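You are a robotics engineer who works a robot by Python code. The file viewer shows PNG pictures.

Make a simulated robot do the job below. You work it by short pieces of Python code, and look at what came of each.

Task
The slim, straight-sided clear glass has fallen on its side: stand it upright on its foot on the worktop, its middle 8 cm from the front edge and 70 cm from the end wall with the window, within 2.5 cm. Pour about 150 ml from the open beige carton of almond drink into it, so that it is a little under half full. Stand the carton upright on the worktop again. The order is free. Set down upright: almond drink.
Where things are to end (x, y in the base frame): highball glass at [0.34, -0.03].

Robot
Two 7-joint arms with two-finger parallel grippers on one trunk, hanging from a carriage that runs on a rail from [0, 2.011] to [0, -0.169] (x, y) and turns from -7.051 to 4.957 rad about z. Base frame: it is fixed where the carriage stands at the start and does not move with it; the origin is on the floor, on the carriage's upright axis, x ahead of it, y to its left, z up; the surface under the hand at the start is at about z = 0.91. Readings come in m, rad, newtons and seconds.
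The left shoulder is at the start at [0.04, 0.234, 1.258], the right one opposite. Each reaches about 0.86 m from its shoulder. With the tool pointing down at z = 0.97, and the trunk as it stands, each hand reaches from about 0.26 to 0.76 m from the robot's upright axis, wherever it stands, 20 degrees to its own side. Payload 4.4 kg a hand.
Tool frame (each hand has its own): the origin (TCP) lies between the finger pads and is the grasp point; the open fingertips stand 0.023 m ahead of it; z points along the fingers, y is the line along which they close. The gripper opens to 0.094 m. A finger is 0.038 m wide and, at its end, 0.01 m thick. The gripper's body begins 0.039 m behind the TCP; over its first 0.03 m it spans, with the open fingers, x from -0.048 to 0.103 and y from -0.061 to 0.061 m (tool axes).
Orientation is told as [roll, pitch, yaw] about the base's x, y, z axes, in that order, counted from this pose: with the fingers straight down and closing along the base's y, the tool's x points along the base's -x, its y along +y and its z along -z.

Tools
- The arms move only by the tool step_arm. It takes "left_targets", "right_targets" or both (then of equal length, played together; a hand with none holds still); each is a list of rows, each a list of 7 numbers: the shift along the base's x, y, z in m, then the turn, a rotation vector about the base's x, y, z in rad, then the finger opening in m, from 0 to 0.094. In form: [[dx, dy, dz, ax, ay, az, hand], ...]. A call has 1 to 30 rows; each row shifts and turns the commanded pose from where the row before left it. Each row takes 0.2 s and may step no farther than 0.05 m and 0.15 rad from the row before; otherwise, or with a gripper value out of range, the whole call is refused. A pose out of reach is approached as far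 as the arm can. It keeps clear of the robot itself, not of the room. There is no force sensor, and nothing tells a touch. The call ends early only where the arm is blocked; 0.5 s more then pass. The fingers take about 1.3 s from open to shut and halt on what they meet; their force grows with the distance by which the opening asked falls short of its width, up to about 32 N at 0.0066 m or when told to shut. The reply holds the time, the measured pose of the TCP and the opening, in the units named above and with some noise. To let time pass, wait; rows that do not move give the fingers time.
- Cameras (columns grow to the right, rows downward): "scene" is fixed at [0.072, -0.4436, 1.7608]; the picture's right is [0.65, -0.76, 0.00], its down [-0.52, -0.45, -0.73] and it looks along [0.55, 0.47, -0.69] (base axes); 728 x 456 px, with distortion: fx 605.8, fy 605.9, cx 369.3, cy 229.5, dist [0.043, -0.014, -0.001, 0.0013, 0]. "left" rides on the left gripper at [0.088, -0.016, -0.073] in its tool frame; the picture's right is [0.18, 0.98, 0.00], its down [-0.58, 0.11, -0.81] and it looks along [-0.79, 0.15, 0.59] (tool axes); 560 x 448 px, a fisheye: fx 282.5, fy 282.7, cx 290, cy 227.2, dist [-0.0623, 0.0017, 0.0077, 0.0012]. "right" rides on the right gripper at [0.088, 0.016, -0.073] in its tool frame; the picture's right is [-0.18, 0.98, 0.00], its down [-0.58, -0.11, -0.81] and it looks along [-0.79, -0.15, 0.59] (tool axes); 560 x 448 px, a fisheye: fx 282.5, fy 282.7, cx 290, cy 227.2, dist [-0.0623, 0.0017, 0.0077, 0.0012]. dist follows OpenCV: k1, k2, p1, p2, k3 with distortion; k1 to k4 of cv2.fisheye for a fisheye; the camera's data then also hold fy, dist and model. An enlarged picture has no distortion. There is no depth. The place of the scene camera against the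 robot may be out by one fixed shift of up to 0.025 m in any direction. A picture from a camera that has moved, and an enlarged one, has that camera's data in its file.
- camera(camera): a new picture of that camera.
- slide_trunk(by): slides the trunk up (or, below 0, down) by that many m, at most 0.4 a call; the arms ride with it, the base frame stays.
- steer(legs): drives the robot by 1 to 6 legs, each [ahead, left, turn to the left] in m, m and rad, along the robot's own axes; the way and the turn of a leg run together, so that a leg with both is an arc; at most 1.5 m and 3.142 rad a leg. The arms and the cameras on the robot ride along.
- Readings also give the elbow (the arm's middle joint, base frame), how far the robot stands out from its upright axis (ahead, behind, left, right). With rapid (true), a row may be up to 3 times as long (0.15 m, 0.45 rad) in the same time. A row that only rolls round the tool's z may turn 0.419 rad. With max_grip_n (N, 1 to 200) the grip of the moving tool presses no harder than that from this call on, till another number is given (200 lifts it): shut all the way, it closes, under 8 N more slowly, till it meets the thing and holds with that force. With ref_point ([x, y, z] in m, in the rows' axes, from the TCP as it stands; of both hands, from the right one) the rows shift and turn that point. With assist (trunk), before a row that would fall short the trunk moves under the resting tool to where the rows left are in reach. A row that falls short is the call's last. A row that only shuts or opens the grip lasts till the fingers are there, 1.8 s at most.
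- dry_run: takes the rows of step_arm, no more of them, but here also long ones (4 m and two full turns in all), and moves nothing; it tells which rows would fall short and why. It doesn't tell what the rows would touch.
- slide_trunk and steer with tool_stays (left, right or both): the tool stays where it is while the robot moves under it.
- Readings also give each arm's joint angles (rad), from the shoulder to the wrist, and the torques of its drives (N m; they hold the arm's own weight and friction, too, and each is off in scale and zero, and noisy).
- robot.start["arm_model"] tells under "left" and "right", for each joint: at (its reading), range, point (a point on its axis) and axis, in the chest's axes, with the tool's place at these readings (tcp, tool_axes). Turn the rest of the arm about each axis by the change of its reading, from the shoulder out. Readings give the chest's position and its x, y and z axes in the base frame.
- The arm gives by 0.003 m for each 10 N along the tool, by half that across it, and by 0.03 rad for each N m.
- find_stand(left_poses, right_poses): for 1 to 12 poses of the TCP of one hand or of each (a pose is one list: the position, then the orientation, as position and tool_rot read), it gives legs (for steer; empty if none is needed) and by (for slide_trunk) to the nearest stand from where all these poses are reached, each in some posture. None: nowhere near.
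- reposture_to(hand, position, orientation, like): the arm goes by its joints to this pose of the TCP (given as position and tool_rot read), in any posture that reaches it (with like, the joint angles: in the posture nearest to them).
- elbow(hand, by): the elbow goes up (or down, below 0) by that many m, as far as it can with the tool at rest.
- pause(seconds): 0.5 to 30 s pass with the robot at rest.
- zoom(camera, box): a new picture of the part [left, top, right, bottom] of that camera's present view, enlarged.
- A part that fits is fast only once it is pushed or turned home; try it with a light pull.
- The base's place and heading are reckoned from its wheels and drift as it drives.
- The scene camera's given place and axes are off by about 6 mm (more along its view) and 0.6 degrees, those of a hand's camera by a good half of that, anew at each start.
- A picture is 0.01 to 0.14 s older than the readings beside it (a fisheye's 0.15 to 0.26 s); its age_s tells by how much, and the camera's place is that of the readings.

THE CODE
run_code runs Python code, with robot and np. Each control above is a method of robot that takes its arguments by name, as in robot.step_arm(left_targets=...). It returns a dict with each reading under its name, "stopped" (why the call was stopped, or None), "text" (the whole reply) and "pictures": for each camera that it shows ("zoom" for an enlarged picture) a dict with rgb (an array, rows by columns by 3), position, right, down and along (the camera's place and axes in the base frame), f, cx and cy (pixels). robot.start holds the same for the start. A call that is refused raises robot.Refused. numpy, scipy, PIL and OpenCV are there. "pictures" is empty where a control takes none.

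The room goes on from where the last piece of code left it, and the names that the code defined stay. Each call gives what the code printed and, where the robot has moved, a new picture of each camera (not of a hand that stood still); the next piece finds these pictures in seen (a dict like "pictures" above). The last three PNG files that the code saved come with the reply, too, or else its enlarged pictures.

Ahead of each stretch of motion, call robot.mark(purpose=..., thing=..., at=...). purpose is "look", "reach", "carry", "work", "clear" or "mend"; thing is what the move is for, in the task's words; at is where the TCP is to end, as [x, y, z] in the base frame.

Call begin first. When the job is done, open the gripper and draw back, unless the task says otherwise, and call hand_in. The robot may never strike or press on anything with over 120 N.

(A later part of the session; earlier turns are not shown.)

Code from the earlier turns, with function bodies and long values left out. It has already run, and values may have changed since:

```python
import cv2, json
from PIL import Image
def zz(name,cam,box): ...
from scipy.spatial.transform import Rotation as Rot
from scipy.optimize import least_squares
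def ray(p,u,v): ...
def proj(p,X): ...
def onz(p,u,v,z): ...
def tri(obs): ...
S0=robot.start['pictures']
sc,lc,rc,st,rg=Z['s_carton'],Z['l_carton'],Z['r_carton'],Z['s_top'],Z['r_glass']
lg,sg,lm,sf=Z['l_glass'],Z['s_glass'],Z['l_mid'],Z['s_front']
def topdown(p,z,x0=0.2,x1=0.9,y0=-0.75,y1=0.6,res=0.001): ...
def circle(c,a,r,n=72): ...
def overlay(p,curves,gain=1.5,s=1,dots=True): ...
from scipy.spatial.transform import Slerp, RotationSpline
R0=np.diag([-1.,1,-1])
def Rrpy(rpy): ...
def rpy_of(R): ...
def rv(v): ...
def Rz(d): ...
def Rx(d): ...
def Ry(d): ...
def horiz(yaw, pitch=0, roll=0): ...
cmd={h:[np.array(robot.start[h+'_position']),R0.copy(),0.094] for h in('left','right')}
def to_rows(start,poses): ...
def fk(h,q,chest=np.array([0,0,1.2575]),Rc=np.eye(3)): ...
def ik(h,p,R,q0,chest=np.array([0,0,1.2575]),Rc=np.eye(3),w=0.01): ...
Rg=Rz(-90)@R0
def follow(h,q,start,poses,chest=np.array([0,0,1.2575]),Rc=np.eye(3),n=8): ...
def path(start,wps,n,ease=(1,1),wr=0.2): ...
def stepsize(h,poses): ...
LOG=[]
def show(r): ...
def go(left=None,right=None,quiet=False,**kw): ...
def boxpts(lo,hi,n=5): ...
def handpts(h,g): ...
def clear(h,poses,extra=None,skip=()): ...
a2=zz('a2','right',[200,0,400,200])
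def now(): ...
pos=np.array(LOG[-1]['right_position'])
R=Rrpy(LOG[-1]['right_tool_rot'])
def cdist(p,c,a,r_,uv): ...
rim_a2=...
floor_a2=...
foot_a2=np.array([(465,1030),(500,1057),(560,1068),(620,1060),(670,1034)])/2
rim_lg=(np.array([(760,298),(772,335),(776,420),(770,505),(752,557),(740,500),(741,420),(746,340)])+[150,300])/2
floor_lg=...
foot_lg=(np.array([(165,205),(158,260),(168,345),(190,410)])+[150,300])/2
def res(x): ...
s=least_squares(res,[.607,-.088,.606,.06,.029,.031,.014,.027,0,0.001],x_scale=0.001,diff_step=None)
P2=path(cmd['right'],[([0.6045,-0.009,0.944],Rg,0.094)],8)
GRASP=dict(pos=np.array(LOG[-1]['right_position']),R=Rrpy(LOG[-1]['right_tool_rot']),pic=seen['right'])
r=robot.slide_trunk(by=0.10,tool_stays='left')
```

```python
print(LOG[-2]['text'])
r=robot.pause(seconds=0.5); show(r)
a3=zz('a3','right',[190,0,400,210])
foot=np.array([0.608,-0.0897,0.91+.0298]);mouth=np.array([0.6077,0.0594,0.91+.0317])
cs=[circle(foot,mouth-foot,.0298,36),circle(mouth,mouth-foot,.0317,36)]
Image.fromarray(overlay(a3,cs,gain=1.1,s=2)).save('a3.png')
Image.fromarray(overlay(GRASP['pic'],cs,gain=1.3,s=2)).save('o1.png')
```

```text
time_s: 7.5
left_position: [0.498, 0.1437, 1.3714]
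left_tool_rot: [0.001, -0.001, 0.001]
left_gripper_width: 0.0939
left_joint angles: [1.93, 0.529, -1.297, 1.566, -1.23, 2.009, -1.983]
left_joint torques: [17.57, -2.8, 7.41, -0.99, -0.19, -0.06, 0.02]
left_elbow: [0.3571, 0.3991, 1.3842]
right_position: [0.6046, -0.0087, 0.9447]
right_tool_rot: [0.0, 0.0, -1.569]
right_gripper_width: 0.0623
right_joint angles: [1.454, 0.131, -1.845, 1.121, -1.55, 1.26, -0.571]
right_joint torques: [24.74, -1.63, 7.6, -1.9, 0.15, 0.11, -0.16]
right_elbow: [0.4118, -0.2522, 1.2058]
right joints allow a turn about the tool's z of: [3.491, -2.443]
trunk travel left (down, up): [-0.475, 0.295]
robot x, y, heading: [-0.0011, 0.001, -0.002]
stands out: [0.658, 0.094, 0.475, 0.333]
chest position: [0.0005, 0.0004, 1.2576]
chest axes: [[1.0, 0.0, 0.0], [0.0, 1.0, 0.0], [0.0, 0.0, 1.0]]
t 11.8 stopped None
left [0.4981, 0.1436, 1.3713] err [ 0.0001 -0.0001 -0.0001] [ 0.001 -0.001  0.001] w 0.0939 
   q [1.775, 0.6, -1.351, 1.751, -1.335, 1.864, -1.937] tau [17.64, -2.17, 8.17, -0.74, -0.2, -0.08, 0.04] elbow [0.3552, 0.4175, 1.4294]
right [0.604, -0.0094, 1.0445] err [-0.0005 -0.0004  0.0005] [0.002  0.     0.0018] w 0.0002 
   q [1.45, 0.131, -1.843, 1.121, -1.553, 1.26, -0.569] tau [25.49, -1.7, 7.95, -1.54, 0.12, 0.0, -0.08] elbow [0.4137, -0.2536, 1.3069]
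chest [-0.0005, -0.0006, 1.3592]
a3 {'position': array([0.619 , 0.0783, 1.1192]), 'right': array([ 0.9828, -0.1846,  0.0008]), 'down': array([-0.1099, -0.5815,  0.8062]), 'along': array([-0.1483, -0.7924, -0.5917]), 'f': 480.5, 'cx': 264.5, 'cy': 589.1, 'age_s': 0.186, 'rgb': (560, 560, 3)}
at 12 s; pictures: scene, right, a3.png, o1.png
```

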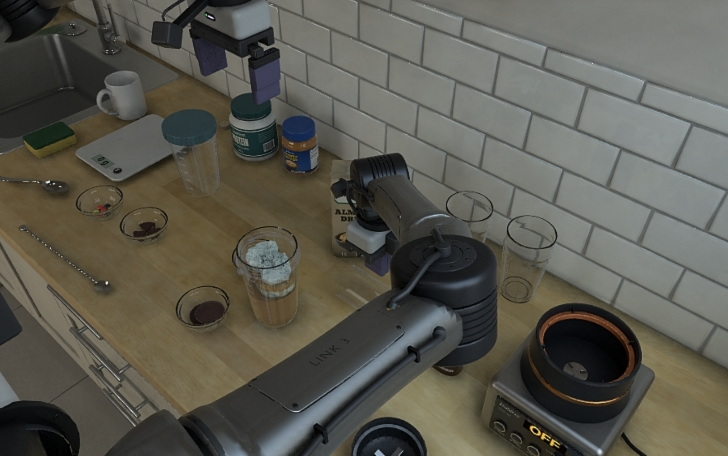

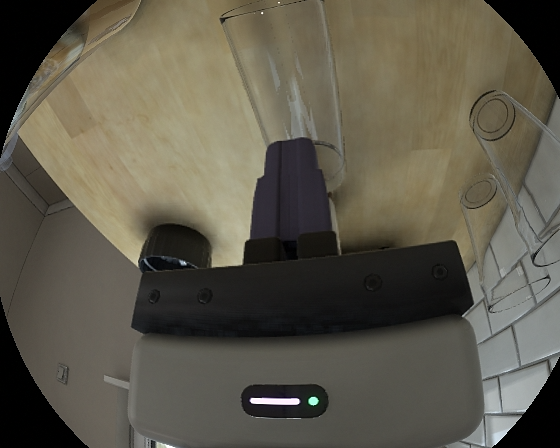

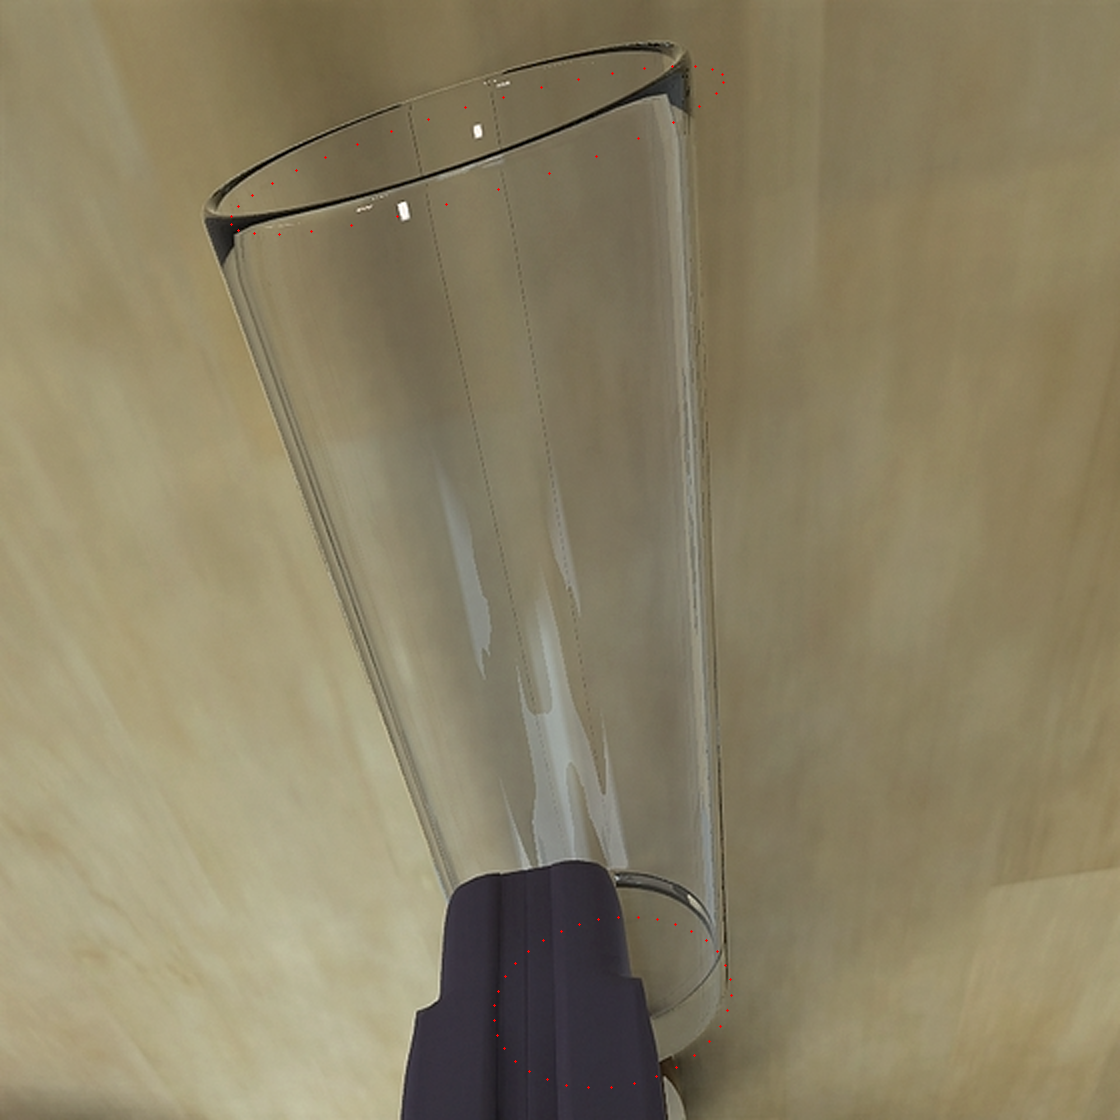

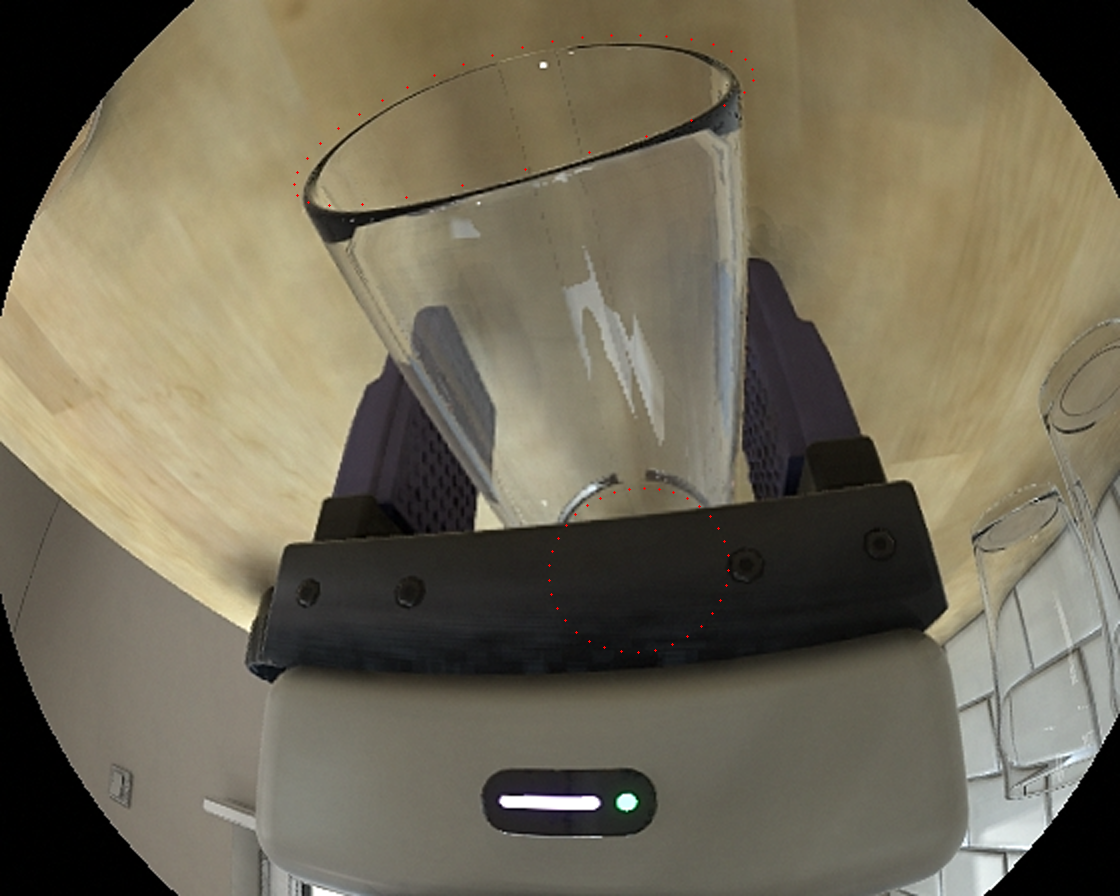

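```python
gp=GRASP['pic']
print({k:v for k,v in gp.items() if k!='rgb'})
rim_g=np.array([(304,200),(318,168),(360,132),(430,92),(500,64),(570,48),(640,43),(700,55),(733,78),(741,97),(715,118),(650,142),(570,166),(480,194),(400,210),(335,218)])/2
rim_a3=np.array([(204,213),(222,186),(300,140),(400,103),(500,73),(600,48),(660,40),(692,62),(660,88),(600,115),(500,153),(400,185),(300,210),(235,219)])/2
def fitrim(obs,r_=None):
    def f(x):
        rr=x[3] if r_ is None else r_
        return np.concatenate([cdist(p,x[:3],[x[4],1,0.013],rr,uv) for p,uv in obs])
    s=least_squares(f,[.606,.06,.941,.031,0],x_scale=[.001,.001,.001,.001,.01]); return s.x,np.abs(s.fun).mean()
print('grasp+a3',fitrim([(gp,rim_g),(a3,rim_a3)]))
for rr in (0.030,0.031,0.032):
    print(rr,'grasp',fitrim([(gp,rim_g)],rr),'a3',fitrim([(a3,rim_a3)],rr),'a2',fitrim([(a2,rim_a2)],rr))
print(GRASP['pos'])
```

```text
{'position': array([0.6204, 0.078 , 1.0183]), 'right': array([ 0.9828, -0.1843,  0.0012]), 'down': array([-0.1103, -0.583 ,  0.805 ]), 'along': array([-0.1477, -0.7913, -0.5933]), 'f': 282.5, 'cx': 290.0, 'cy': 227.2, 'fy': 282.7, 'dist': array([-0.0623,  0.0017,  0.0077,  0.0012]), 'model': 'fisheye', 'age_s': 0.186}
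grasp+a3 (array([ 0.607 ,  0.0625,  0.9545,  0.0282, -0.0131]), np.float64(4.738260352534725))
0.03 grasp (array([ 0.6074,  0.0576,  0.9428,  0.0289, -0.0174]), np.float64(1.2178519020819927)) a3 (array([ 0.6057,  0.0626,  0.9517,  0.0307, -0.0169]), np.float64(0.5265755555499448)) a2 (array([ 0.6082,  0.0602,  0.951 ,  0.031 , -0.0031]), np.float64(0.6794666792613905))
0.031 grasp (array([ 0.607 ,  0.0569,  0.9403,  0.031 , -0.0174]), np.float64(1.2178540766032118)) a3 (array([ 0.6051,  0.0621,  0.9461,  0.031 , -0.0162]), np.float64(0.5389952778462349)) a2 (array([ 0.6076,  0.0596,  0.9446,  0.031 , -0.0014]), np.float64(0.7224022118379092))
0.032 grasp (array([ 0.6064,  0.0562,  0.9377,  0.031 , -0.0153]), np.float64(1.2403882661304158)) a3 (array([ 0.6047,  0.0616,  0.9408,  0.118 , -0.016 ]), np.float64(0.5530750571695637)) a2 (array([ 0.6072,  0.059 ,  0.9384,  0.031 , -0.0015]), np.float64(0.7201988757084016))
[ 0.6046 -0.0087  0.9447]
at 12 s; pictures: none, as the robot has not moved
```

```python
robot.mark(purpose='mend',thing='slim clear glass',at=[0.6045,-0.016,0.941])
P2=[(cmd['right'][0].copy(),Rg,0.094)]
P2+=path(P2[-1],[([0.6040,-0.016,0.941],Rg,0.094)],7)
print(robot.dry_run(right_targets=to_rows(cmd['right'],P2))['text'],clear('right',P2))
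P2.append((P2[-1][0],Rg,0.0))
r=go(right=P2,max_grip_n=200)
```

```text
every row is in reach {'bottle': (0.057, 7), 'cup': (0.068, 1), 'carton1': (0.027, 1), 'carton2': (0.037, 1), 'top': (0.008, 7)}
t 16.4 stopped None
left [0.4981, 0.1436, 1.3713] err [ 0.0001 -0.0001 -0.0001] [ 0.001 -0.001  0.001] w 0.0939 
   q [1.775, 0.6, -1.351, 1.751, -1.335, 1.864, -1.937] tau [17.78, -2.6, 8.18, -0.44, -0.19, -0.02, 0.02] elbow [0.3552, 0.4175, 1.4294]
right [0.604, -0.0173, 0.9435] err [ 0.     -0.0013  0.0025] [0.002  0.     0.0018] w 0.0618 
   q [1.283, 0.065, -1.881, 0.913, -1.609, 1.138, -0.672] tau [25.11, -2.45, 6.8, -1.23, 0.05, -0.05, -0.13] elbow [0.3971, -0.2301, 1.2414]
chest [-0.0005, -0.0006, 1.3592]
at 16 s; pictures: scene, right
```

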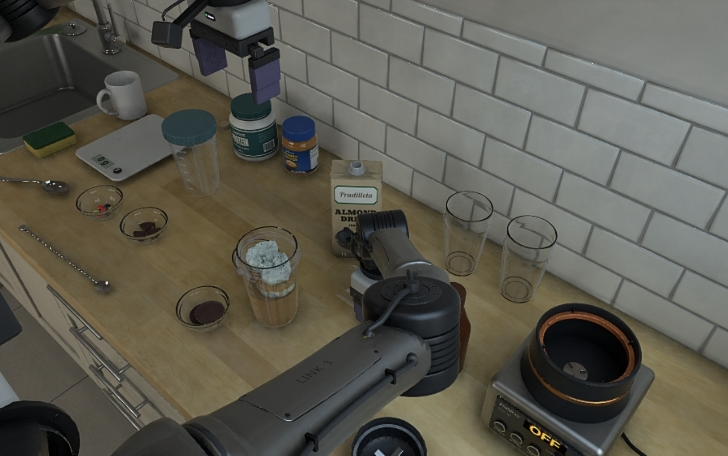

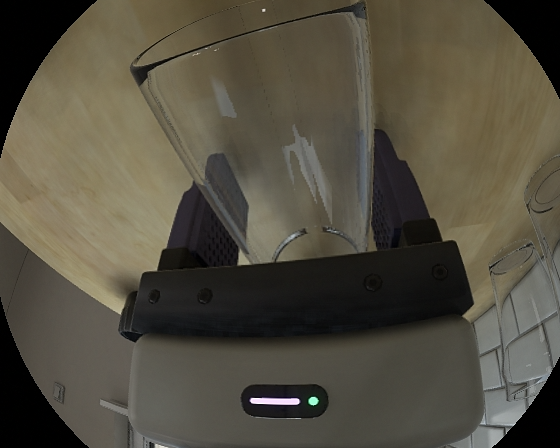

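```python
GRASP=dict(pos=np.array(LOG[-1]['right_position']),R=Rrpy(LOG[-1]['right_tool_rot']),pic=seen['right'])
robot.mark(purpose='carry',thing='slim clear glass',at=[0.34,-0.03,0.982])
P=path(cmd['right'],[([0.604,-0.016,0.956],Rg,0.0)],4)
r=go(right=P)
p2=robot.camera(camera='right')['pictures']['right']
Image.fromarray(cv2.resize(np.hstack([GRASP['pic']['rgb'][:300,100:450],p2['rgb'][:300,100:450]]),None,fx=2,fy=2,interpolation=cv2.INTER_CUBIC)).save('o1.png')
```

```text
t 17.5 stopped None
left [0.4979, 0.1436, 1.3713] err [-0.0001 -0.0001 -0.0001] [ 0.001 -0.001  0.001] w 0.0939 
   q [1.775, 0.6, -1.351, 1.751, -1.335, 1.866, -1.937] tau [17.65, -2.3, 8.24, -0.67, -0.19, -0.08, 0.03] elbow [0.3552, 0.4175, 1.4294]
right [0.6033, -0.0153, 0.9567] err [-0.0007  0.0007  0.0007] [0.002  0.     0.0018] w 0.0618 
   q [1.307, 0.08, -1.876, 0.958, -1.607, 1.154, -0.648] tau [26.7, -2.21, 8.37, -1.9, 0.15, 0.11, -0.17] elbow [0.4016, -0.2367, 1.2498]
chest [-0.0006, -0.0006, 1.3592]
at 18 s; pictures: scene, right, o1.png
```

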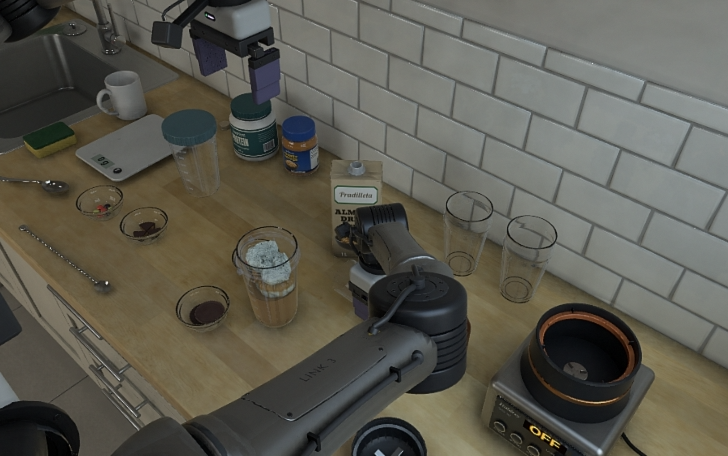

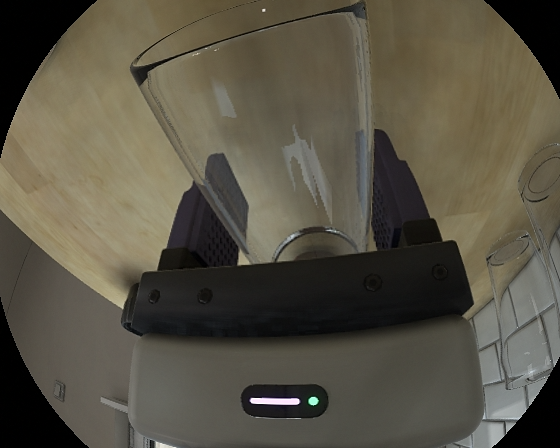

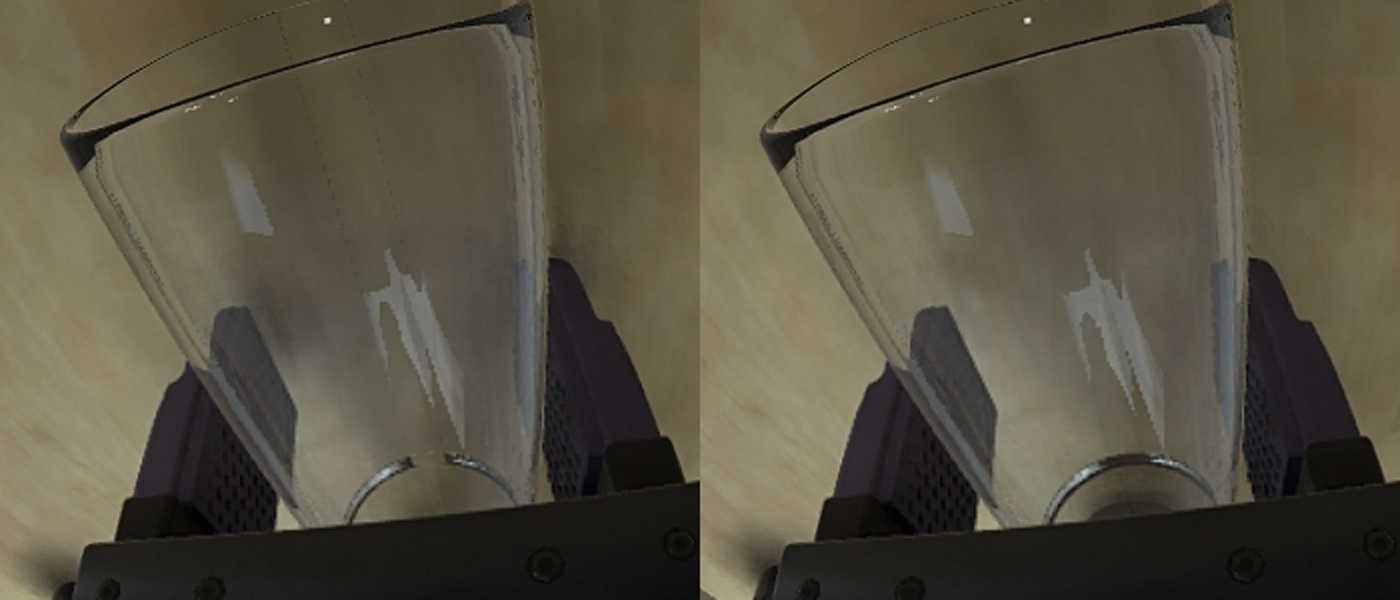

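```python
glass_t=np.vstack([circle([x,0,0.003],[1,0,0],0.032,16) for x in np.linspace(-0.072,0.078,5)])
YAW=55
Rs_=horiz(YAW,0.8)
TG=np.array([0.34,-0.03,0])-Rs_@np.array([0,0,0.003])*[1,1,0]
sl=Slerp([0,1],Rot.from_matrix([Rg,Rs_]))
P3=path(cmd['right'],[([0.595,-0.018,1.01],Rg,0.0),([0.49,-0.045,1.05],sl(0.5).as_matrix(),0.0),([0.375,-0.036,1.035],sl(0.93).as_matrix(),0.0),(TG+[0,0,1.0],Rs_,0.0)],24)
print(stepsize('right',P3),clear('right',P3,glass_t))
print([round(float(((glass_t@R.T+p)[:,2]).min()-0.91),3) for p,R,g in P3])
P4=path(P3[-1],[(TG+[0,0,0.978],Rs_,0.0)],3)
d=Rs_[:,2]*[1,1,0]
P5=path([P4[-1][0],Rs_,0.094],[(TG+[0,0,0.99]-0.07*d,Rs_,0.094),(TG+[0,0,1.05]-0.14*d,horiz(YAW+3,-8),0.094)],3)
print(robot.dry_run(right_targets=to_rows(cmd['right'],P3+P4+P5))['text'])
q=np.array(LOG[-1]['right_joint angles']);CH=np.array([0,0,1.359])
q=follow('right',q,cmd['right'],(P3+P4+P5)[2::3],CH,n=3)
```

```text
(np.float64(0.018), np.float64(0.143)) {'bottle': (0.015, 7), 'cup': (0.034, 9), 'lid': (0.026, 22), 'carton1': (0.032, 0), 'carton2': (0.039, 0), 'top': (0.015, 0)}
[0.015, 0.025, 0.041, 0.059, 0.069, 0.075, 0.077, 0.077, 0.074, 0.072, 0.068, 0.066, 0.063, 0.06, 0.058, 0.056, 0.054, 0.052, 0.05, 0.046, 0.036, 0.026, 0.02, 0.018]
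every row is in reach
   [ 0.601 -0.017  0.986] err 0.000 q [ 1.36  0.12 -1.87  1.05 -1.6   1.19 -0.6 ] elbow [ 0.405 -0.248  1.27 ] wrist [ 0.601 -0.017  1.148]
   [ 0.584 -0.021  1.022] err 0.000 q [ 1.42  0.21 -1.85  1.25 -1.61  1.19 -0.49] elbow [ 0.407 -0.282  1.294] wrist [ 0.582 -0.028  1.184]
   [ 0.543 -0.035  1.042] err 0.000 q [ 1.39  0.45 -1.79  1.61 -1.75  0.92 -0.25] elbow [ 0.384 -0.369  1.289] wrist [ 0.523 -0.089  1.193]
   [ 0.495 -0.045  1.05 ] err 0.000 q [ 1.2   0.67 -1.66  1.9  -2.12  0.63  0.05] elbow [ 0.332 -0.441  1.244] wrist [ 0.449 -0.146  1.168]
   [ 0.447 -0.043  1.048] err 0.000 q [ 0.83  0.76 -1.4   2.05 -2.56  0.47  0.29] elbow [ 0.261 -0.47   1.166] wrist [ 0.381 -0.168  1.126]
   [ 0.397 -0.038  1.04 ] err 0.000 q [ 0.34  0.71 -1.04  2.12 -2.86  0.29  0.31] elbow [ 0.155 -0.459  1.08 ] wrist [ 0.314 -0.173  1.074]
   [ 0.355 -0.034  1.019] err 0.000 q [ 0.04  0.62 -0.88  2.1  -2.86  0.1   0.13] elbow [ 0.073 -0.433  1.042] wrist [ 0.264 -0.168  1.028]
   [ 0.338 -0.032  1.   ] err 0.000 q [-0.03  0.6  -0.87  2.06 -2.86  0.    0.07] elbow [ 0.05  -0.425  1.035] wrist [ 0.245 -0.165  1.002]
   [ 0.338 -0.032  0.978] err 0.000 q [-0.03  0.59 -0.89  1.99 -2.86 -0.06  0.06] elbow [ 0.051 -0.423  1.034] wrist [ 0.245 -0.165  0.98 ]
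   [ 0.258 -0.147  1.05 ] err 0.000 q [-0.32  0.98 -0.72  2.25 -2.8  -0.39  0.07] elbow [-0.008 -0.533  1.136] wrist [ 0.173 -0.283  1.027]
at 18 s; pictures: scene
```

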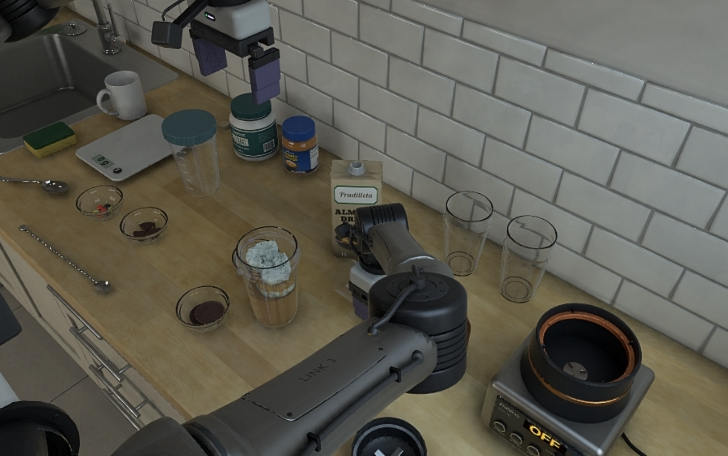

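```python
YAW=50
Rs_=horiz(YAW,0.8)
TG=np.array([0.34,-0.03,0])-Rs_@np.array([0,0,0.003])*[1,1,0]
sl=Slerp([0,1],Rot.from_matrix([Rg,Rs_]))
P3=path(cmd['right'],[([0.592,-0.014,1.01],Rg,0.0),([0.535,-0.022,1.04],sl(0.25).as_matrix(),0.0),([0.47,-0.04,1.05],sl(0.56).as_matrix(),0.0),([0.37,-0.034,1.035],sl(0.94).as_matrix(),0.0),(TG+[0,0,0.997],Rs_,0.0)],28)
print(stepsize('right',P3),clear('right',P3,glass_t))
c=clear('right',P3,glass_t)
t=robot.dry_run(right_targets=to_rows(cmd['right'],P3))['text'];print(t)
if 'every row' in t and c['bottle'][0]>0.02 and c['cup'][0]>0.02 and stepsize('right',P3)[1]<0.15:
    r=go(right=P3)
```

```text
(np.float64(0.0152), np.float64(0.12)) {'bottle': (0.027, 7), 'cup': (0.019, 10), 'lid': (0.032, 25), 'carton1': (0.032, 1), 'carton2': (0.039, 0), 'top': (0.014, 0)}
every row is in reach
at 18 s; pictures: scene
```

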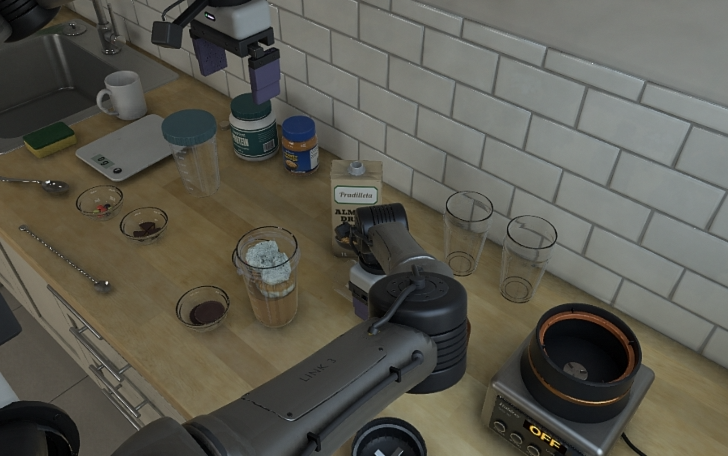

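```python
P3=path(cmd['right'],[([0.594,-0.014,1.02],Rg,0.0),([0.54,-0.028,1.06],sl(0.28).as_matrix(),0.0),([0.47,-0.04,1.065],sl(0.58).as_matrix(),0.0),([0.37,-0.034,1.04],sl(0.94).as_matrix(),0.0),(TG+[0,0,0.997],Rs_,0.0)],26)
c=clear('right',P3,glass_t);print(stepsize('right',P3),c)
t=robot.dry_run(right_targets=to_rows(cmd['right'],P3))['text'];print(t)
if 'every row' in t and c['bottle'][0]>0.02 and c['cup'][0]>0.02 and stepsize('right',P3)[1]<0.15:
    r=go(right=P3)
```

```text
(np.float64(0.0177), np.float64(0.136)) {'bottle': (0.023, 8), 'cup': (0.027, 10), 'lid': (0.033, 24), 'carton1': (0.031, 0), 'carton2': (0.039, 0), 'top': (0.015, 25)}
every row is in reach
t 23.0 stopped None
left [0.498, 0.1436, 1.3712] err [ 0.     -0.0001 -0.0002] [ 0.001 -0.001  0.001] w 0.0939 
   q [1.775, 0.6, -1.351, 1.751, -1.335, 1.866, -1.937] tau [17.47, -2.17, 8.05, -0.48, -0.19, -0.07, 0.02] elbow [0.3552, 0.4175, 1.4294]
right [0.3392, -0.0311, 0.9987] err [0.0011 0.0012 0.0017] [-0.0049  0.0032  0.0019] w 0.0618 
   q [-0.134, 0.511, -0.759, 2.07, -2.737, 0.054, -0.143] tau [5.65, 1.15, 2.64, 7.99, 0.08, -1.38, -0.08] elbow [0.0192, -0.3985, 1.022]
chest [0.0014, -0.0001, 1.3585]
at 23 s; pictures: scene, right
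```

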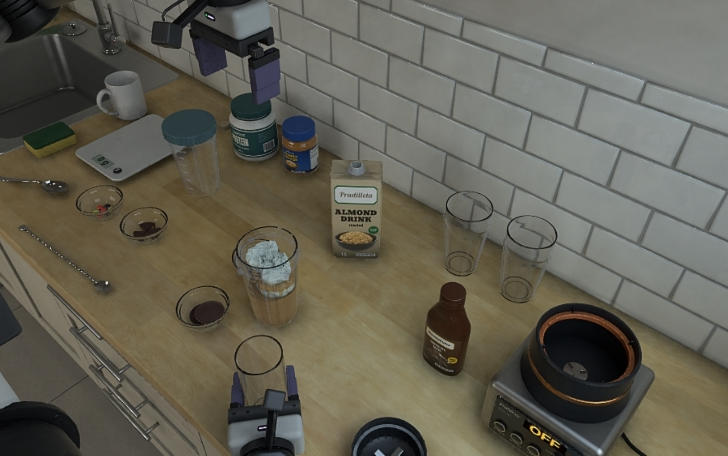

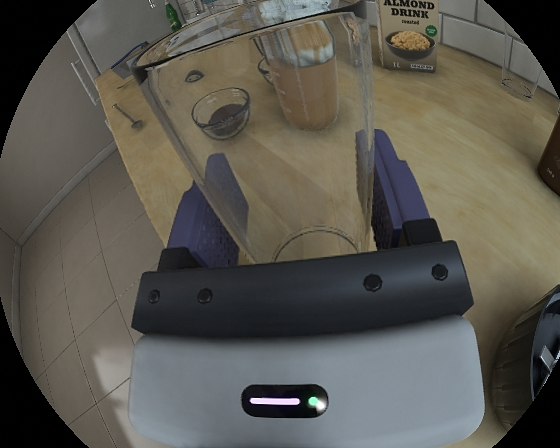

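```python
b1=zz('b1','right',[110,0,400,290])
Image.fromarray(overlay(b1,[],gain=1.2,s=2)).save('b1.png')
b2=zz('b2','scene',[200,320,330,456])
Image.fromarray(overlay(b2,[],gain=1.4,s=1.5)).save('b2.png')
```

```text
b1 {'position': array([ 0.3055, -0.0965,  1.0883]), 'right': array([ 0.7516, -0.6335, -0.1839]), 'down': array([-0.6078, -0.5567, -0.5663]), 'along': array([ 0.2563,  0.5374, -0.8034]), 'f': 315.4, 'cx': 372.4, 'cy': 471.6, 'age_s': 0.201, 'rgb': (560, 560, 3)}
b2 {'position': array([ 0.072 , -0.4436,  1.7608]), 'right': array([ 0.65, -0.76,  0.  ]), 'down': array([-0.5219, -0.4464, -0.7269]), 'along': array([ 0.5524,  0.4724, -0.6868]), 'f': 2032.1, 'cx': 712.9, 'cy': -302.9, 'age_s': 0.101, 'rgb': (453, 728, 3)}
at 23 s; pictures: b1.png, b2.png
```

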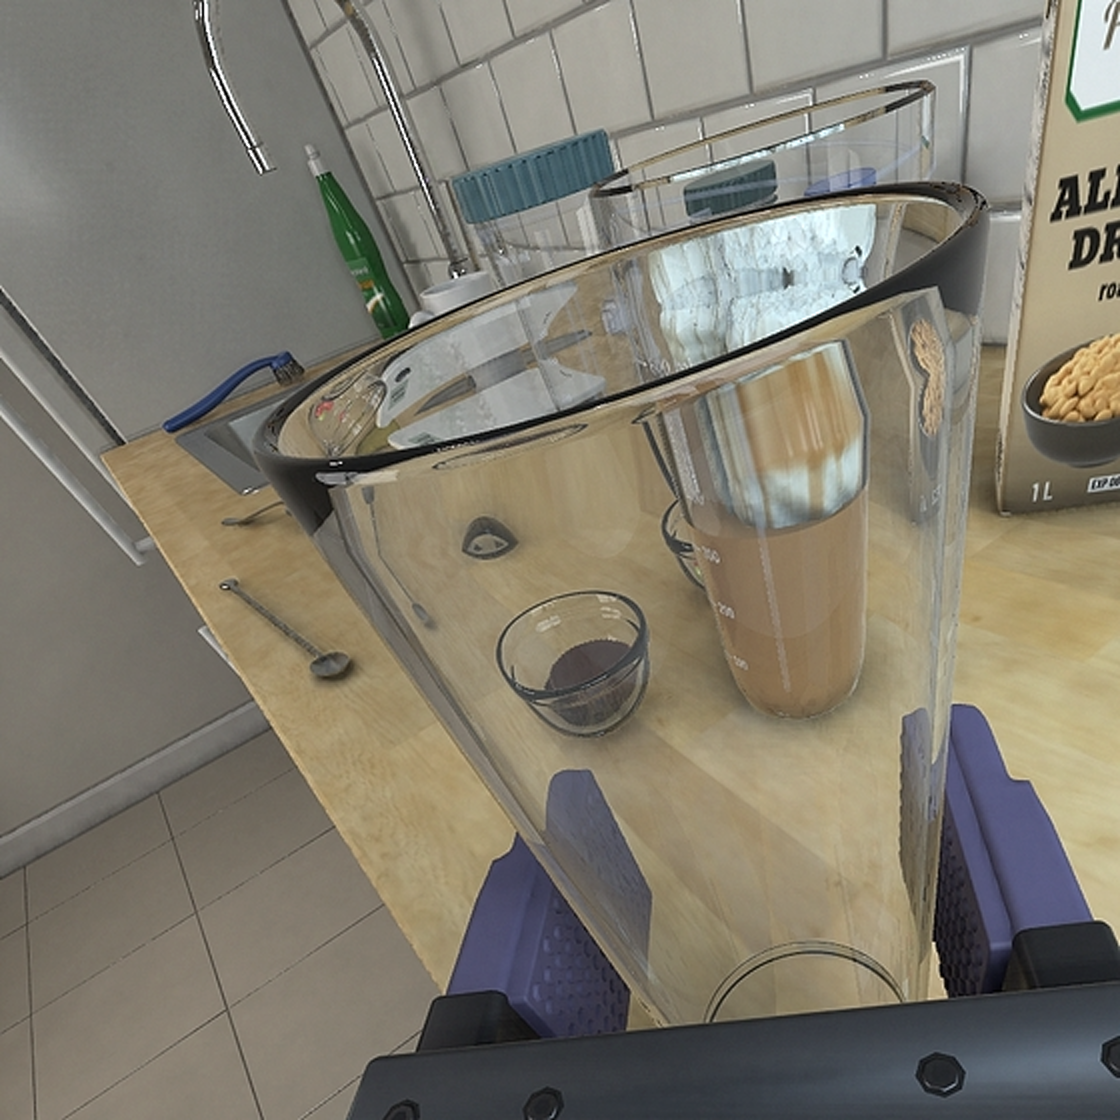

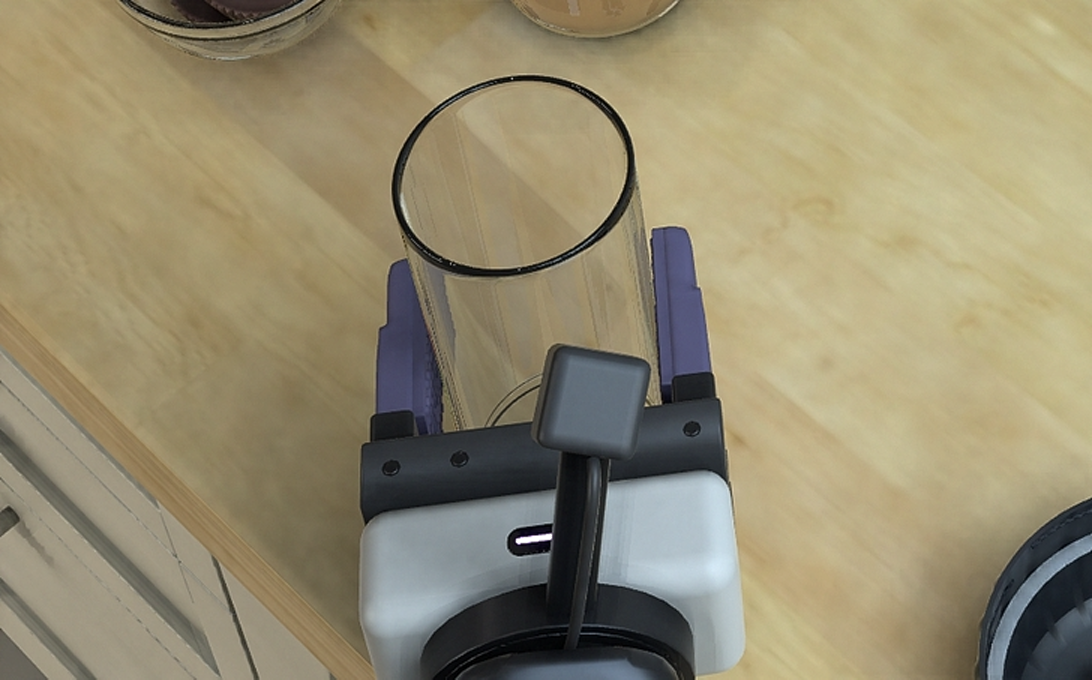

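```python
pos=np.array(LOG[-1]['right_position']); R=Rrpy(LOG[-1]['right_tool_rot'])
rim_b1=np.array([(254,445),(280,405),(340,362),(430,318),(520,281),(620,246),(720,216),(820,193),(920,181),(970,186),(988,203),(800,327),(700,366),(600,400),(500,432),(400,455)])/2
rim_b2=np.array([(392,190),(405,138),(450,97),(520,74),(580,85),(622,120),(636,160),(620,215),(575,256),(500,276),(440,266),(405,233)])/1.5
fl_b1=np.array([(706,1015),(730,975),(770,951),(820,942),(865,952),(895,980),(904,1000)])/2
fl_b2=np.array([(486,425),(505,395),(540,375)])/1.5
def f(x):
    m=x[:3];a=np.array([x[3],x[4],1]);a/=np.linalg.norm(a)
    return np.r_[cdist(b1,m,a,0.0315,rim_b1),cdist(b1,m-a*x[5],a,0.0279,fl_b1)]
s=least_squares(f,[.34,-.03,1.076,0,0,0.136],x_scale=[.001,.001,.001,.01,.01,.001]);print(s.x,np.abs(s.fun).mean(),'tool',R.T@(s.x[:3]-pos))
def f2(x): return cdist(b2,x[:3],[0,0,1],0.0315,rim_b2)
s2=least_squares(f2,[.34,-.03,1.076],x_scale=.001);print(s2.x,np.abs(s2.fun).mean())
print('scene rim at that height',onz(b2,514/1.5,175/1.5,s.x[2]))
print('edge',onz(b2,0,295/1.5,.91),onz(b2,362/1.5,640/1.5,.91),onz(b1,445/2,985/2,.91),onz(b1,200/2,620/2,.91))
print('carton corner',tri([(b1,997/2,513/2),(lc,356,84),(sc,273,390)]))
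```

```text
[ 0.3442 -0.0279  1.0781 -0.0109  0.0153  0.1383] 0.6040095984546672 tool [0.0795 0.0019 0.0041]
[ 0.3307 -0.0322  1.098 ] 0.6350285657320021
scene rim at that height [ 0.3381 -0.0205  1.0781]
edge [0.2647 0.175  0.91  ] [ 0.2643 -0.0051  0.91  ] [0.2721 0.0932 0.91  ] [0.2645 0.5926 0.91  ]
carton corner (array([0.6503, 0.1402, 0.9139]), [0.0009, 0.0002, 0.0009])
at 23 s; pictures: none, as the robot has not moved
```

```python
P4=path(cmd['right'],[(TG+[-0.001,-0.001,0.9795],Rs_,0.0)],6)
r=go(right=P4)
b3=zz('b3','right',[110,0,400,290])
Image.fromarray(np.hstack([b1['rgb'],b3['rgb']])).save('b3.png')
```

```text
t 24.4 stopped None
left [0.498, 0.1437, 1.3713] err [ 0.      0.     -0.0001] [ 0.001 -0.001  0.001] w 0.0939 
   q [1.775, 0.6, -1.351, 1.751, -1.335, 1.866, -1.937] tau [17.65, -2.34, 8.09, -0.61, -0.17, -0.07, 0.05] elbow [0.3552, 0.4175, 1.4294]
right [0.3375, -0.0332, 0.9818] err [0.0004 0.0001 0.0023] [-0.0037  0.0031  0.0019] w 0.0618 
   q [-0.126, 0.518, -0.785, 2.014, -2.728, -0.007, -0.152] tau [5.64, 1.34, 2.99, 7.55, 0.02, -1.26, -0.08] elbow [0.0208, -0.3989, 1.0225]
chest [0.0014, -0.0001, 1.3585]
b3 {'position': array([ 0.3047, -0.0985,  1.0692]), 'right': array([ 0.7513, -0.6337, -0.1845]), 'down': array([-0.6078, -0.5552, -0.5677]), 'along': array([ 0.2574,  0.5386, -0.8023]), 'f': 315.4, 'cx': 372.4, 'cy': 471.6, 'age_s': 0.197, 'rgb': (560, 560, 3)}
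at 24 s; pictures: scene, right, b3.png
```

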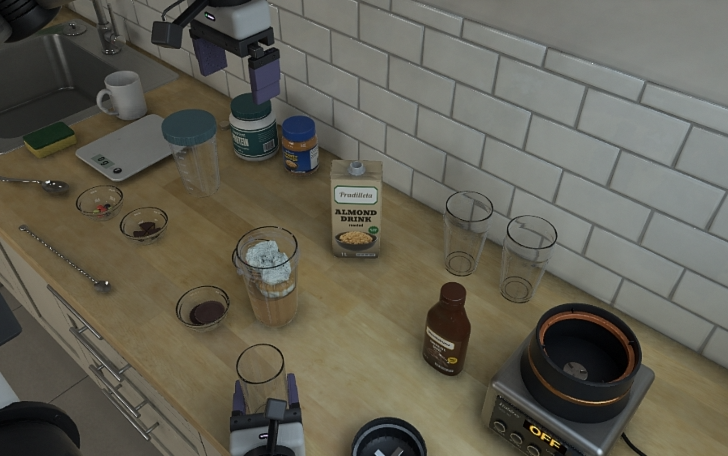

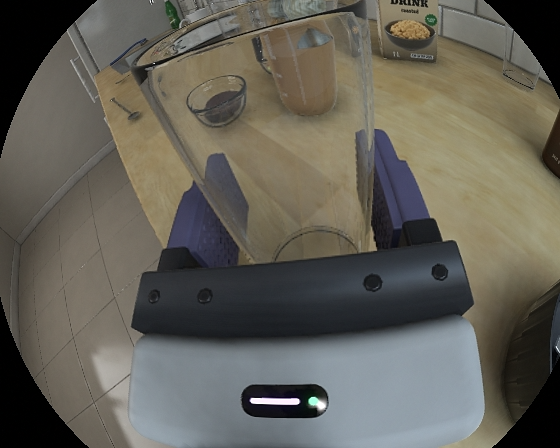

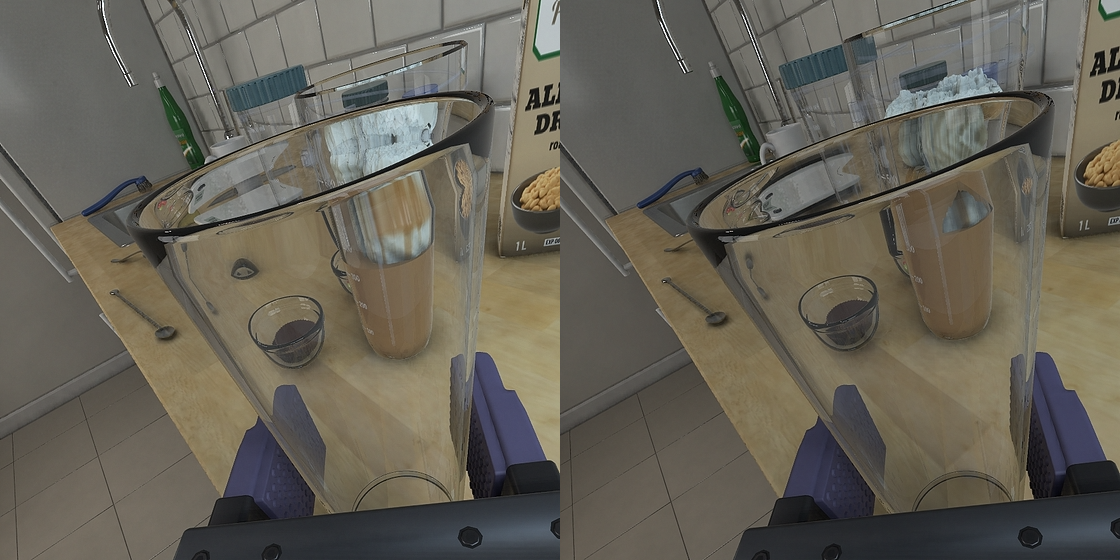

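```python
P4=path(cmd['right'],[(TG+[-0.001,-0.001,0.9773],Rs_,0.0)],2)
r=go(right=P4)
```

```text
t 25.1 stopped None
left [0.4981, 0.1433, 1.3713] err [ 0.0001 -0.0004 -0.0001] [-0.001 -0.001  0.001] w 0.0939 
   q [1.775, 0.6, -1.351, 1.751, -1.335, 1.866, -1.937] tau [17.29, -2.08, 8.02, -0.21, -0.26, -0.08, 0.06] elbow [0.3552, 0.4175, 1.4294]
right [0.3388, -0.0331, 0.9808] err [0.0017 0.0002 0.0035] [0.0065 0.0031 0.0009] w 0.0618 
   q [-0.124, 0.52, -0.789, 2.011, -2.723, -0.017, -0.148] tau [3.9, 2.51, 2.07, 4.84, -0.06, 0.03, -0.29] elbow [0.0208, -0.3989, 1.0225]
chest [0.0015, -0.0004, 1.3586]
at 25 s; pictures: scene, right
```

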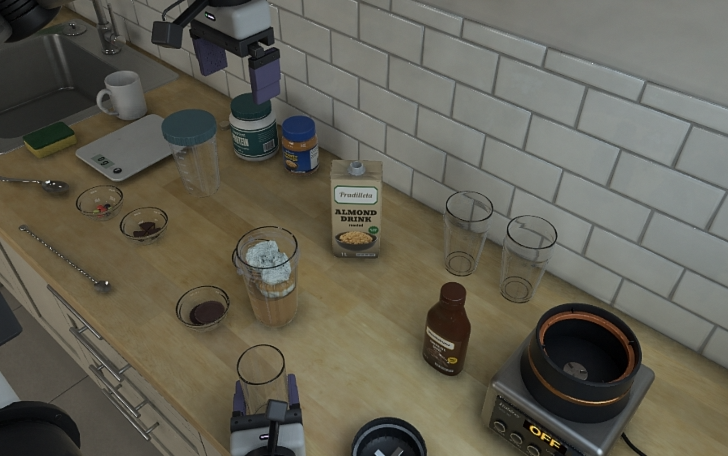

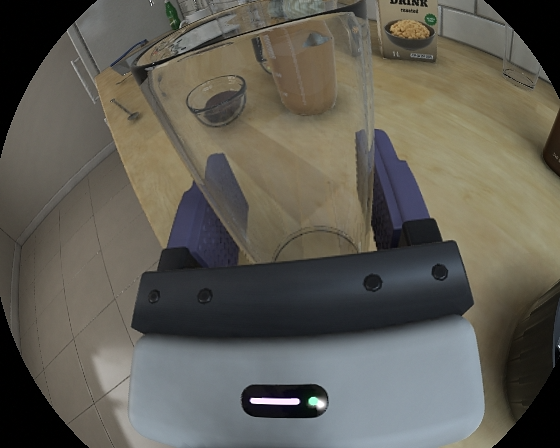

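```python
p0=dict(S0['scene']);p1=dict(S0['scene']);p1['position']=p1['position']-[0,0,0.1016]
print('chest corner at start',tri([(p0,62,397),(p1,21,330)]), tri([(p0,33,418),(p1,0,345)]))
print('white', tri([(p0,0,383),(p1,0,372)]))
GL=np.array([0.3415,-0.030])
cy=-50.1; dC=horiz(cy)[:,2]
C=np.array([0.701,0.125,1.028])
PIT=4
RC=horiz(cy,PIT)
TC=C-0.0145*dC
# carton frame -> tool
def cart_pts(TC,RC):
    B=horiz(cy)
    X=np.vstack([boxpts([-0.118,-0.029,-0.044],[0.073,0.029,0.044],5),circle([0.084,0,0],[1,0,0],0.011,8)])@B.T+C
    return (X-TC)@RC
CP=cart_pts(TC,RC)
SP=(C+[0,0,0.084]-TC)@RC; print('spout tool',SP)
Rrel=horiz(cy).T@RC
def pour_pose(th,lip,yaw):
    Rc=horiz(yaw,0,-th); R=Rc@Rrel
    top=Rc[:,0]; h=np.array([-np.sin(np.radians(yaw)),np.cos(np.radians(yaw)),0])
    lowdir=h*np.cos(np.radians(th))-np.array([0,0,np.sin(np.radians(th))])
    return (np.array(lip)-0.009*lowdir-R@SP,R,0.0)
PL=path(cmd['left'],[(TC-0.16*dC+[0,0,0.17],Slerp([0,1],Rot.from_matrix([R0,RC]))(0.72).as_matrix(),0.094),(TC-0.105*dC+[0,0,0.03],RC,0.094)],24)
print(stepsize('left',PL),clear('left',PL))
for yaw in (-100,-110):
    poses=PL[3::4]+[(TC,RC,0.094),(TC+[0,0,0.19],RC,0.0),([0.45,0.05,1.23],horiz(-75,PIT),0.0),pour_pose(10,[0.31,-0.03,1.3],yaw),pour_pose(45,[0.33,-0.03,1.14],yaw),pour_pose(92,[0.33,-0.03,1.10],yaw)]
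    print(robot.dry_run(left_targets=to_rows(cmd['left'],poses))['text'])
    follow('left',np.array(LOG[-1]['left_joint angles']),cmd['left'],poses,CH,n=5)
    for th,zl in((45,1.14),(70,1.11),(92,1.10)):
        p,R,_=pour_pose(th,[0.33,-0.03,zl],yaw); W=CP@R.T+p; print(th,W.min(0),W.max(0),clear('left',[(p,R,0.056)],CP))
```

```text
chest corner at start (array([ 0.1205, -0.0221,  1.2505]), [0.0007, 0.0007]) (array([ 0.097, -0.029,  1.257]), [0.0057, 0.0057])
white (array([ 0.1931,  2.3938, -1.2662]), [0.0178, 0.0178])
spout tool [0.0848 0.     0.0086]
(np.float64(0.0237), np.float64(0.147)) {'cup': (0.061, 22), 'candy': (0.066, 23), 'shaker': (0.046, 18), 'carton1': (0.053, 23)}
every row is in reach
   [0.511 0.174 1.357] err 0.000 q [ 1.7   0.7  -1.31  1.71 -1.27  1.77 -1.87] elbow [0.342 0.453 1.408] wrist [0.521 0.202 1.517]
   [0.54  0.224 1.314] err 0.000 q [ 1.52  0.87 -1.24  1.63 -1.12  1.51 -1.74] elbow [0.303 0.502 1.356] wrist [0.552 0.312 1.449]
   [0.568 0.252 1.254] err 0.000 q [ 1.28  0.98 -1.18  1.58 -0.94  1.16 -1.65] elbow [0.267 0.529 1.304] wrist [0.556 0.383 1.348]
   [0.594 0.258 1.185] err 0.000 q [ 1.02  0.99 -1.11  1.55 -0.74  0.79 -1.62] elbow [0.243 0.532 1.251] wrist [0.543 0.403 1.236]
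   [0.615 0.235 1.1  ] err 0.000 q [ 0.74  0.85 -0.97  1.49 -0.56  0.48 -1.69] elbow [0.232 0.499 1.174] wrist [0.527 0.369 1.121]
   [0.624 0.217 1.058] err 0.000 q [ 0.62  0.74 -0.87  1.43 -0.5   0.39 -1.75] elbow [0.226 0.468 1.131] wrist [0.521 0.341 1.069]
   [0.692 0.136 1.028] err 0.000 q [ 0.75  0.44 -0.91  1.07 -0.54  0.45 -1.83] elbow [0.291 0.373 1.116] wrist [0.588 0.26  1.039]
   [0.692 0.136 1.218] err 0.000 q [ 1.18  0.7  -1.32  1.46 -0.49  0.15 -1.38] elbow [0.326 0.454 1.251] wrist [0.588 0.26  1.229]
   [0.45 0.05 1.23] err 0.000 q [ 1.22  0.89 -1.52  2.16 -0.52  0.04 -1.36] elbow [0.283 0.507 1.271] wrist [0.408 0.206 1.241]
   [ 0.289 -0.012  1.219] err 0.000 q [ 1.24  0.77 -1.69  2.39 -0.5   0.12 -1.31] elbow [0.314 0.473 1.262] wrist [0.319 0.147 1.23 ]
   [ 0.268 -0.004  1.087] err 0.000 q [ 0.9   0.76 -1.7   2.18 -0.33  0.29 -1.24] elbow [0.267 0.469 1.173] wrist [0.304 0.153 1.095]
   [ 0.25  -0.001  1.112] err 0.000 q [ 1.    0.77 -1.82  2.25  0.04  0.28 -0.76] elbow [0.281 0.472 1.196] wrist [0.289 0.156 1.112]
45 [ 0.1552 -0.0744  0.983 ] [0.3439 0.0428 1.1591] {'cup': (0.067, 0)}
70 [ 0.1226 -0.0727  1.0221] [0.3342 0.0485 1.1419] {'cup': (0.059, 0)}
92 [ 0.1229 -0.0717  1.0804] [0.3321 0.0485 1.145 ] {'cup': (0.063, 0)}
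every row is in reach
   [0.511 0.174 1.357] err 0.000 q [ 1.7   0.7  -1.31  1.71 -1.27  1.77 -1.87] elbow [0.342 0.453 1.408] wrist [0.521 0.202 1.517]
   [0.54  0.224 1.314] err 0.000 q [ 1.52  0.87 -1.24  1.63 -1.12  1.51 -1.74] elbow [0.303 0.502 1.356] wrist [0.552 0.312 1.449]
   [0.568 0.252 1.254] err 0.000 q [ 1.28  0.98 -1.18  1.58 -0.94  1.16 -1.65] elbow [0.267 0.529 1.304] wrist [0.556 0.383 1.348]
   [0.594 0.258 1.185] err 0.000 q [ 1.02  0.99 -1.11  1.55 -0.74  0.79 -1.62] elbow [0.243 0.532 1.251] wrist [0.543 0.403 1.236]
   [0.615 0.235 1.1  ] err 0.000 q [ 0.74  0.85 -0.97  1.49 -0.56  0.48 -1.69] elbow [0.232 0.499 1.174] wrist [0.527 0.369 1.121]
   [0.624 0.217 1.058] err 0.000 q [ 0.62  0.74 -0.87  1.43 -0.5   0.39 -1.75] elbow [0.226 0.468 1.131] wrist [0.521 0.341 1.069]
   [0.692 0.136 1.028] err 0.000 q [ 0.75  0.44 -0.91  1.07 -0.54  0.45 -1.83] elbow [0.291 0.373 1.116] wrist [0.588 0.26  1.039]
   [0.692 0.136 1.218] err 0.000 q [ 1.18  0.7  -1.32  1.46 -0.49  0.15 -1.38] elbow [0.326 0.454 1.251] wrist [0.588 0.26  1.229]
   [0.45 0.05 1.23] err 0.000 q [ 1.22  0.89 -1.52  2.16 -0.52  0.04 -1.36] elbow [0.283 0.507 1.271] wrist [0.408 0.206 1.241]
   [ 0.293 -0.008  1.219] err 0.000 q [ 1.21  0.75 -1.61  2.29 -0.48  0.38 -1.32] elbow [0.316 0.467 1.254] wrist [0.35  0.143 1.23 ]
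   [0.273 0.006 1.087] err 0.000 q [ 1.    0.74 -1.76  2.1  -0.33  0.51 -1.2 ] elbow [0.287 0.463 1.192] wrist [0.336 0.155 1.095]
   [0.256 0.012 1.112] err 0.000 q [ 1.15  0.74 -1.93  2.18 -0.01  0.49 -0.66] elbow [0.306 0.465 1.228] wrist [0.322 0.16  1.112]
45 [ 0.1555 -0.0735  0.983 ] [0.351  0.0694 1.1591] {'cup': (0.034, 0), 'bowl': (0.078, 0)}
70 [ 0.1244 -0.0702  1.0221] [0.3418 0.0807 1.1419] {'cup': (0.051, 0)}
92 [ 0.1246 -0.068   1.0804] [0.336  0.0806 1.145 ] {'cup': (0.054, 0)}
at 25 s; pictures: scene
```

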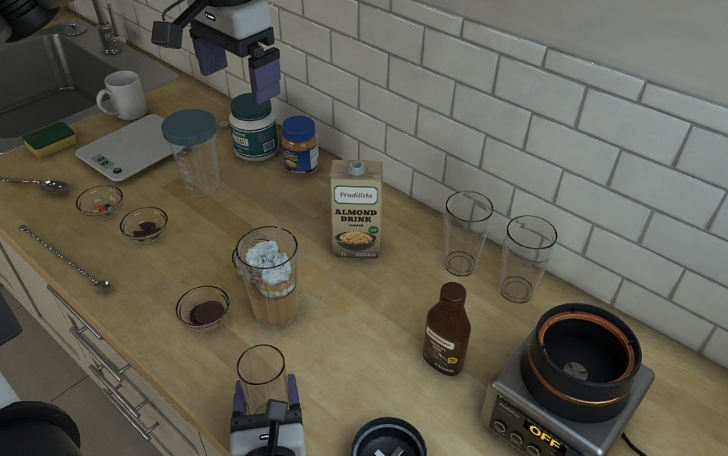

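```python
d=Rs_[:,2]*[1,1,0]
OB=np.array([0.262,-0.16,1.05]); ROB=horiz(57,-8)
robot.mark(purpose='clear',thing='slim clear glass',at=[float(x) for x in OB])
P5=[(cmd['right'][0].copy(),Rs_,0.094)]
P5+=path(P5[0],[(cmd['right'][0]+[0,0,0.018]-0.07*d,Rs_,0.094),(OB,ROB,0.094)],11)
print(stepsize('right',P5),clear('right',P5))
t=robot.dry_run(right_targets=to_rows(cmd['right'],P5))['text'];print(t)
if 'every row' in t: r=go(right=P5)
```

```text
(np.float64(0.0201), np.float64(0.05)) {'lid': (0.032, 0), 'top': (0.024, 0)}
every row is in reach
t 28.4 stopped None
left [0.4981, 0.1437, 1.3714] err [0.0001 0.     0.    ] [ 0.001 -0.001  0.001] w 0.0939 
   q [1.777, 0.6, -1.349, 1.749, -1.335, 1.866, -1.937] tau [17.87, -2.35, 8.28, -0.69, -0.17, -0.07, 0.03] elbow [0.3552, 0.4175, 1.4294]
right [0.2616, -0.1613, 1.0512] err [-0.0004 -0.0013  0.0012] [-0.001   0.     -0.0003] w 0.094 
   q [-0.171, 1.087, -0.901, 2.251, -2.475, -0.482, -0.211] tau [3.51, 9.08, 4.52, 5.9, 0.03, -1.12, -0.05] elbow [0.0279, -0.556, 1.1623]
chest [0.0015, -0.0001, 1.358]
at 28 s; pictures: scene, right
```

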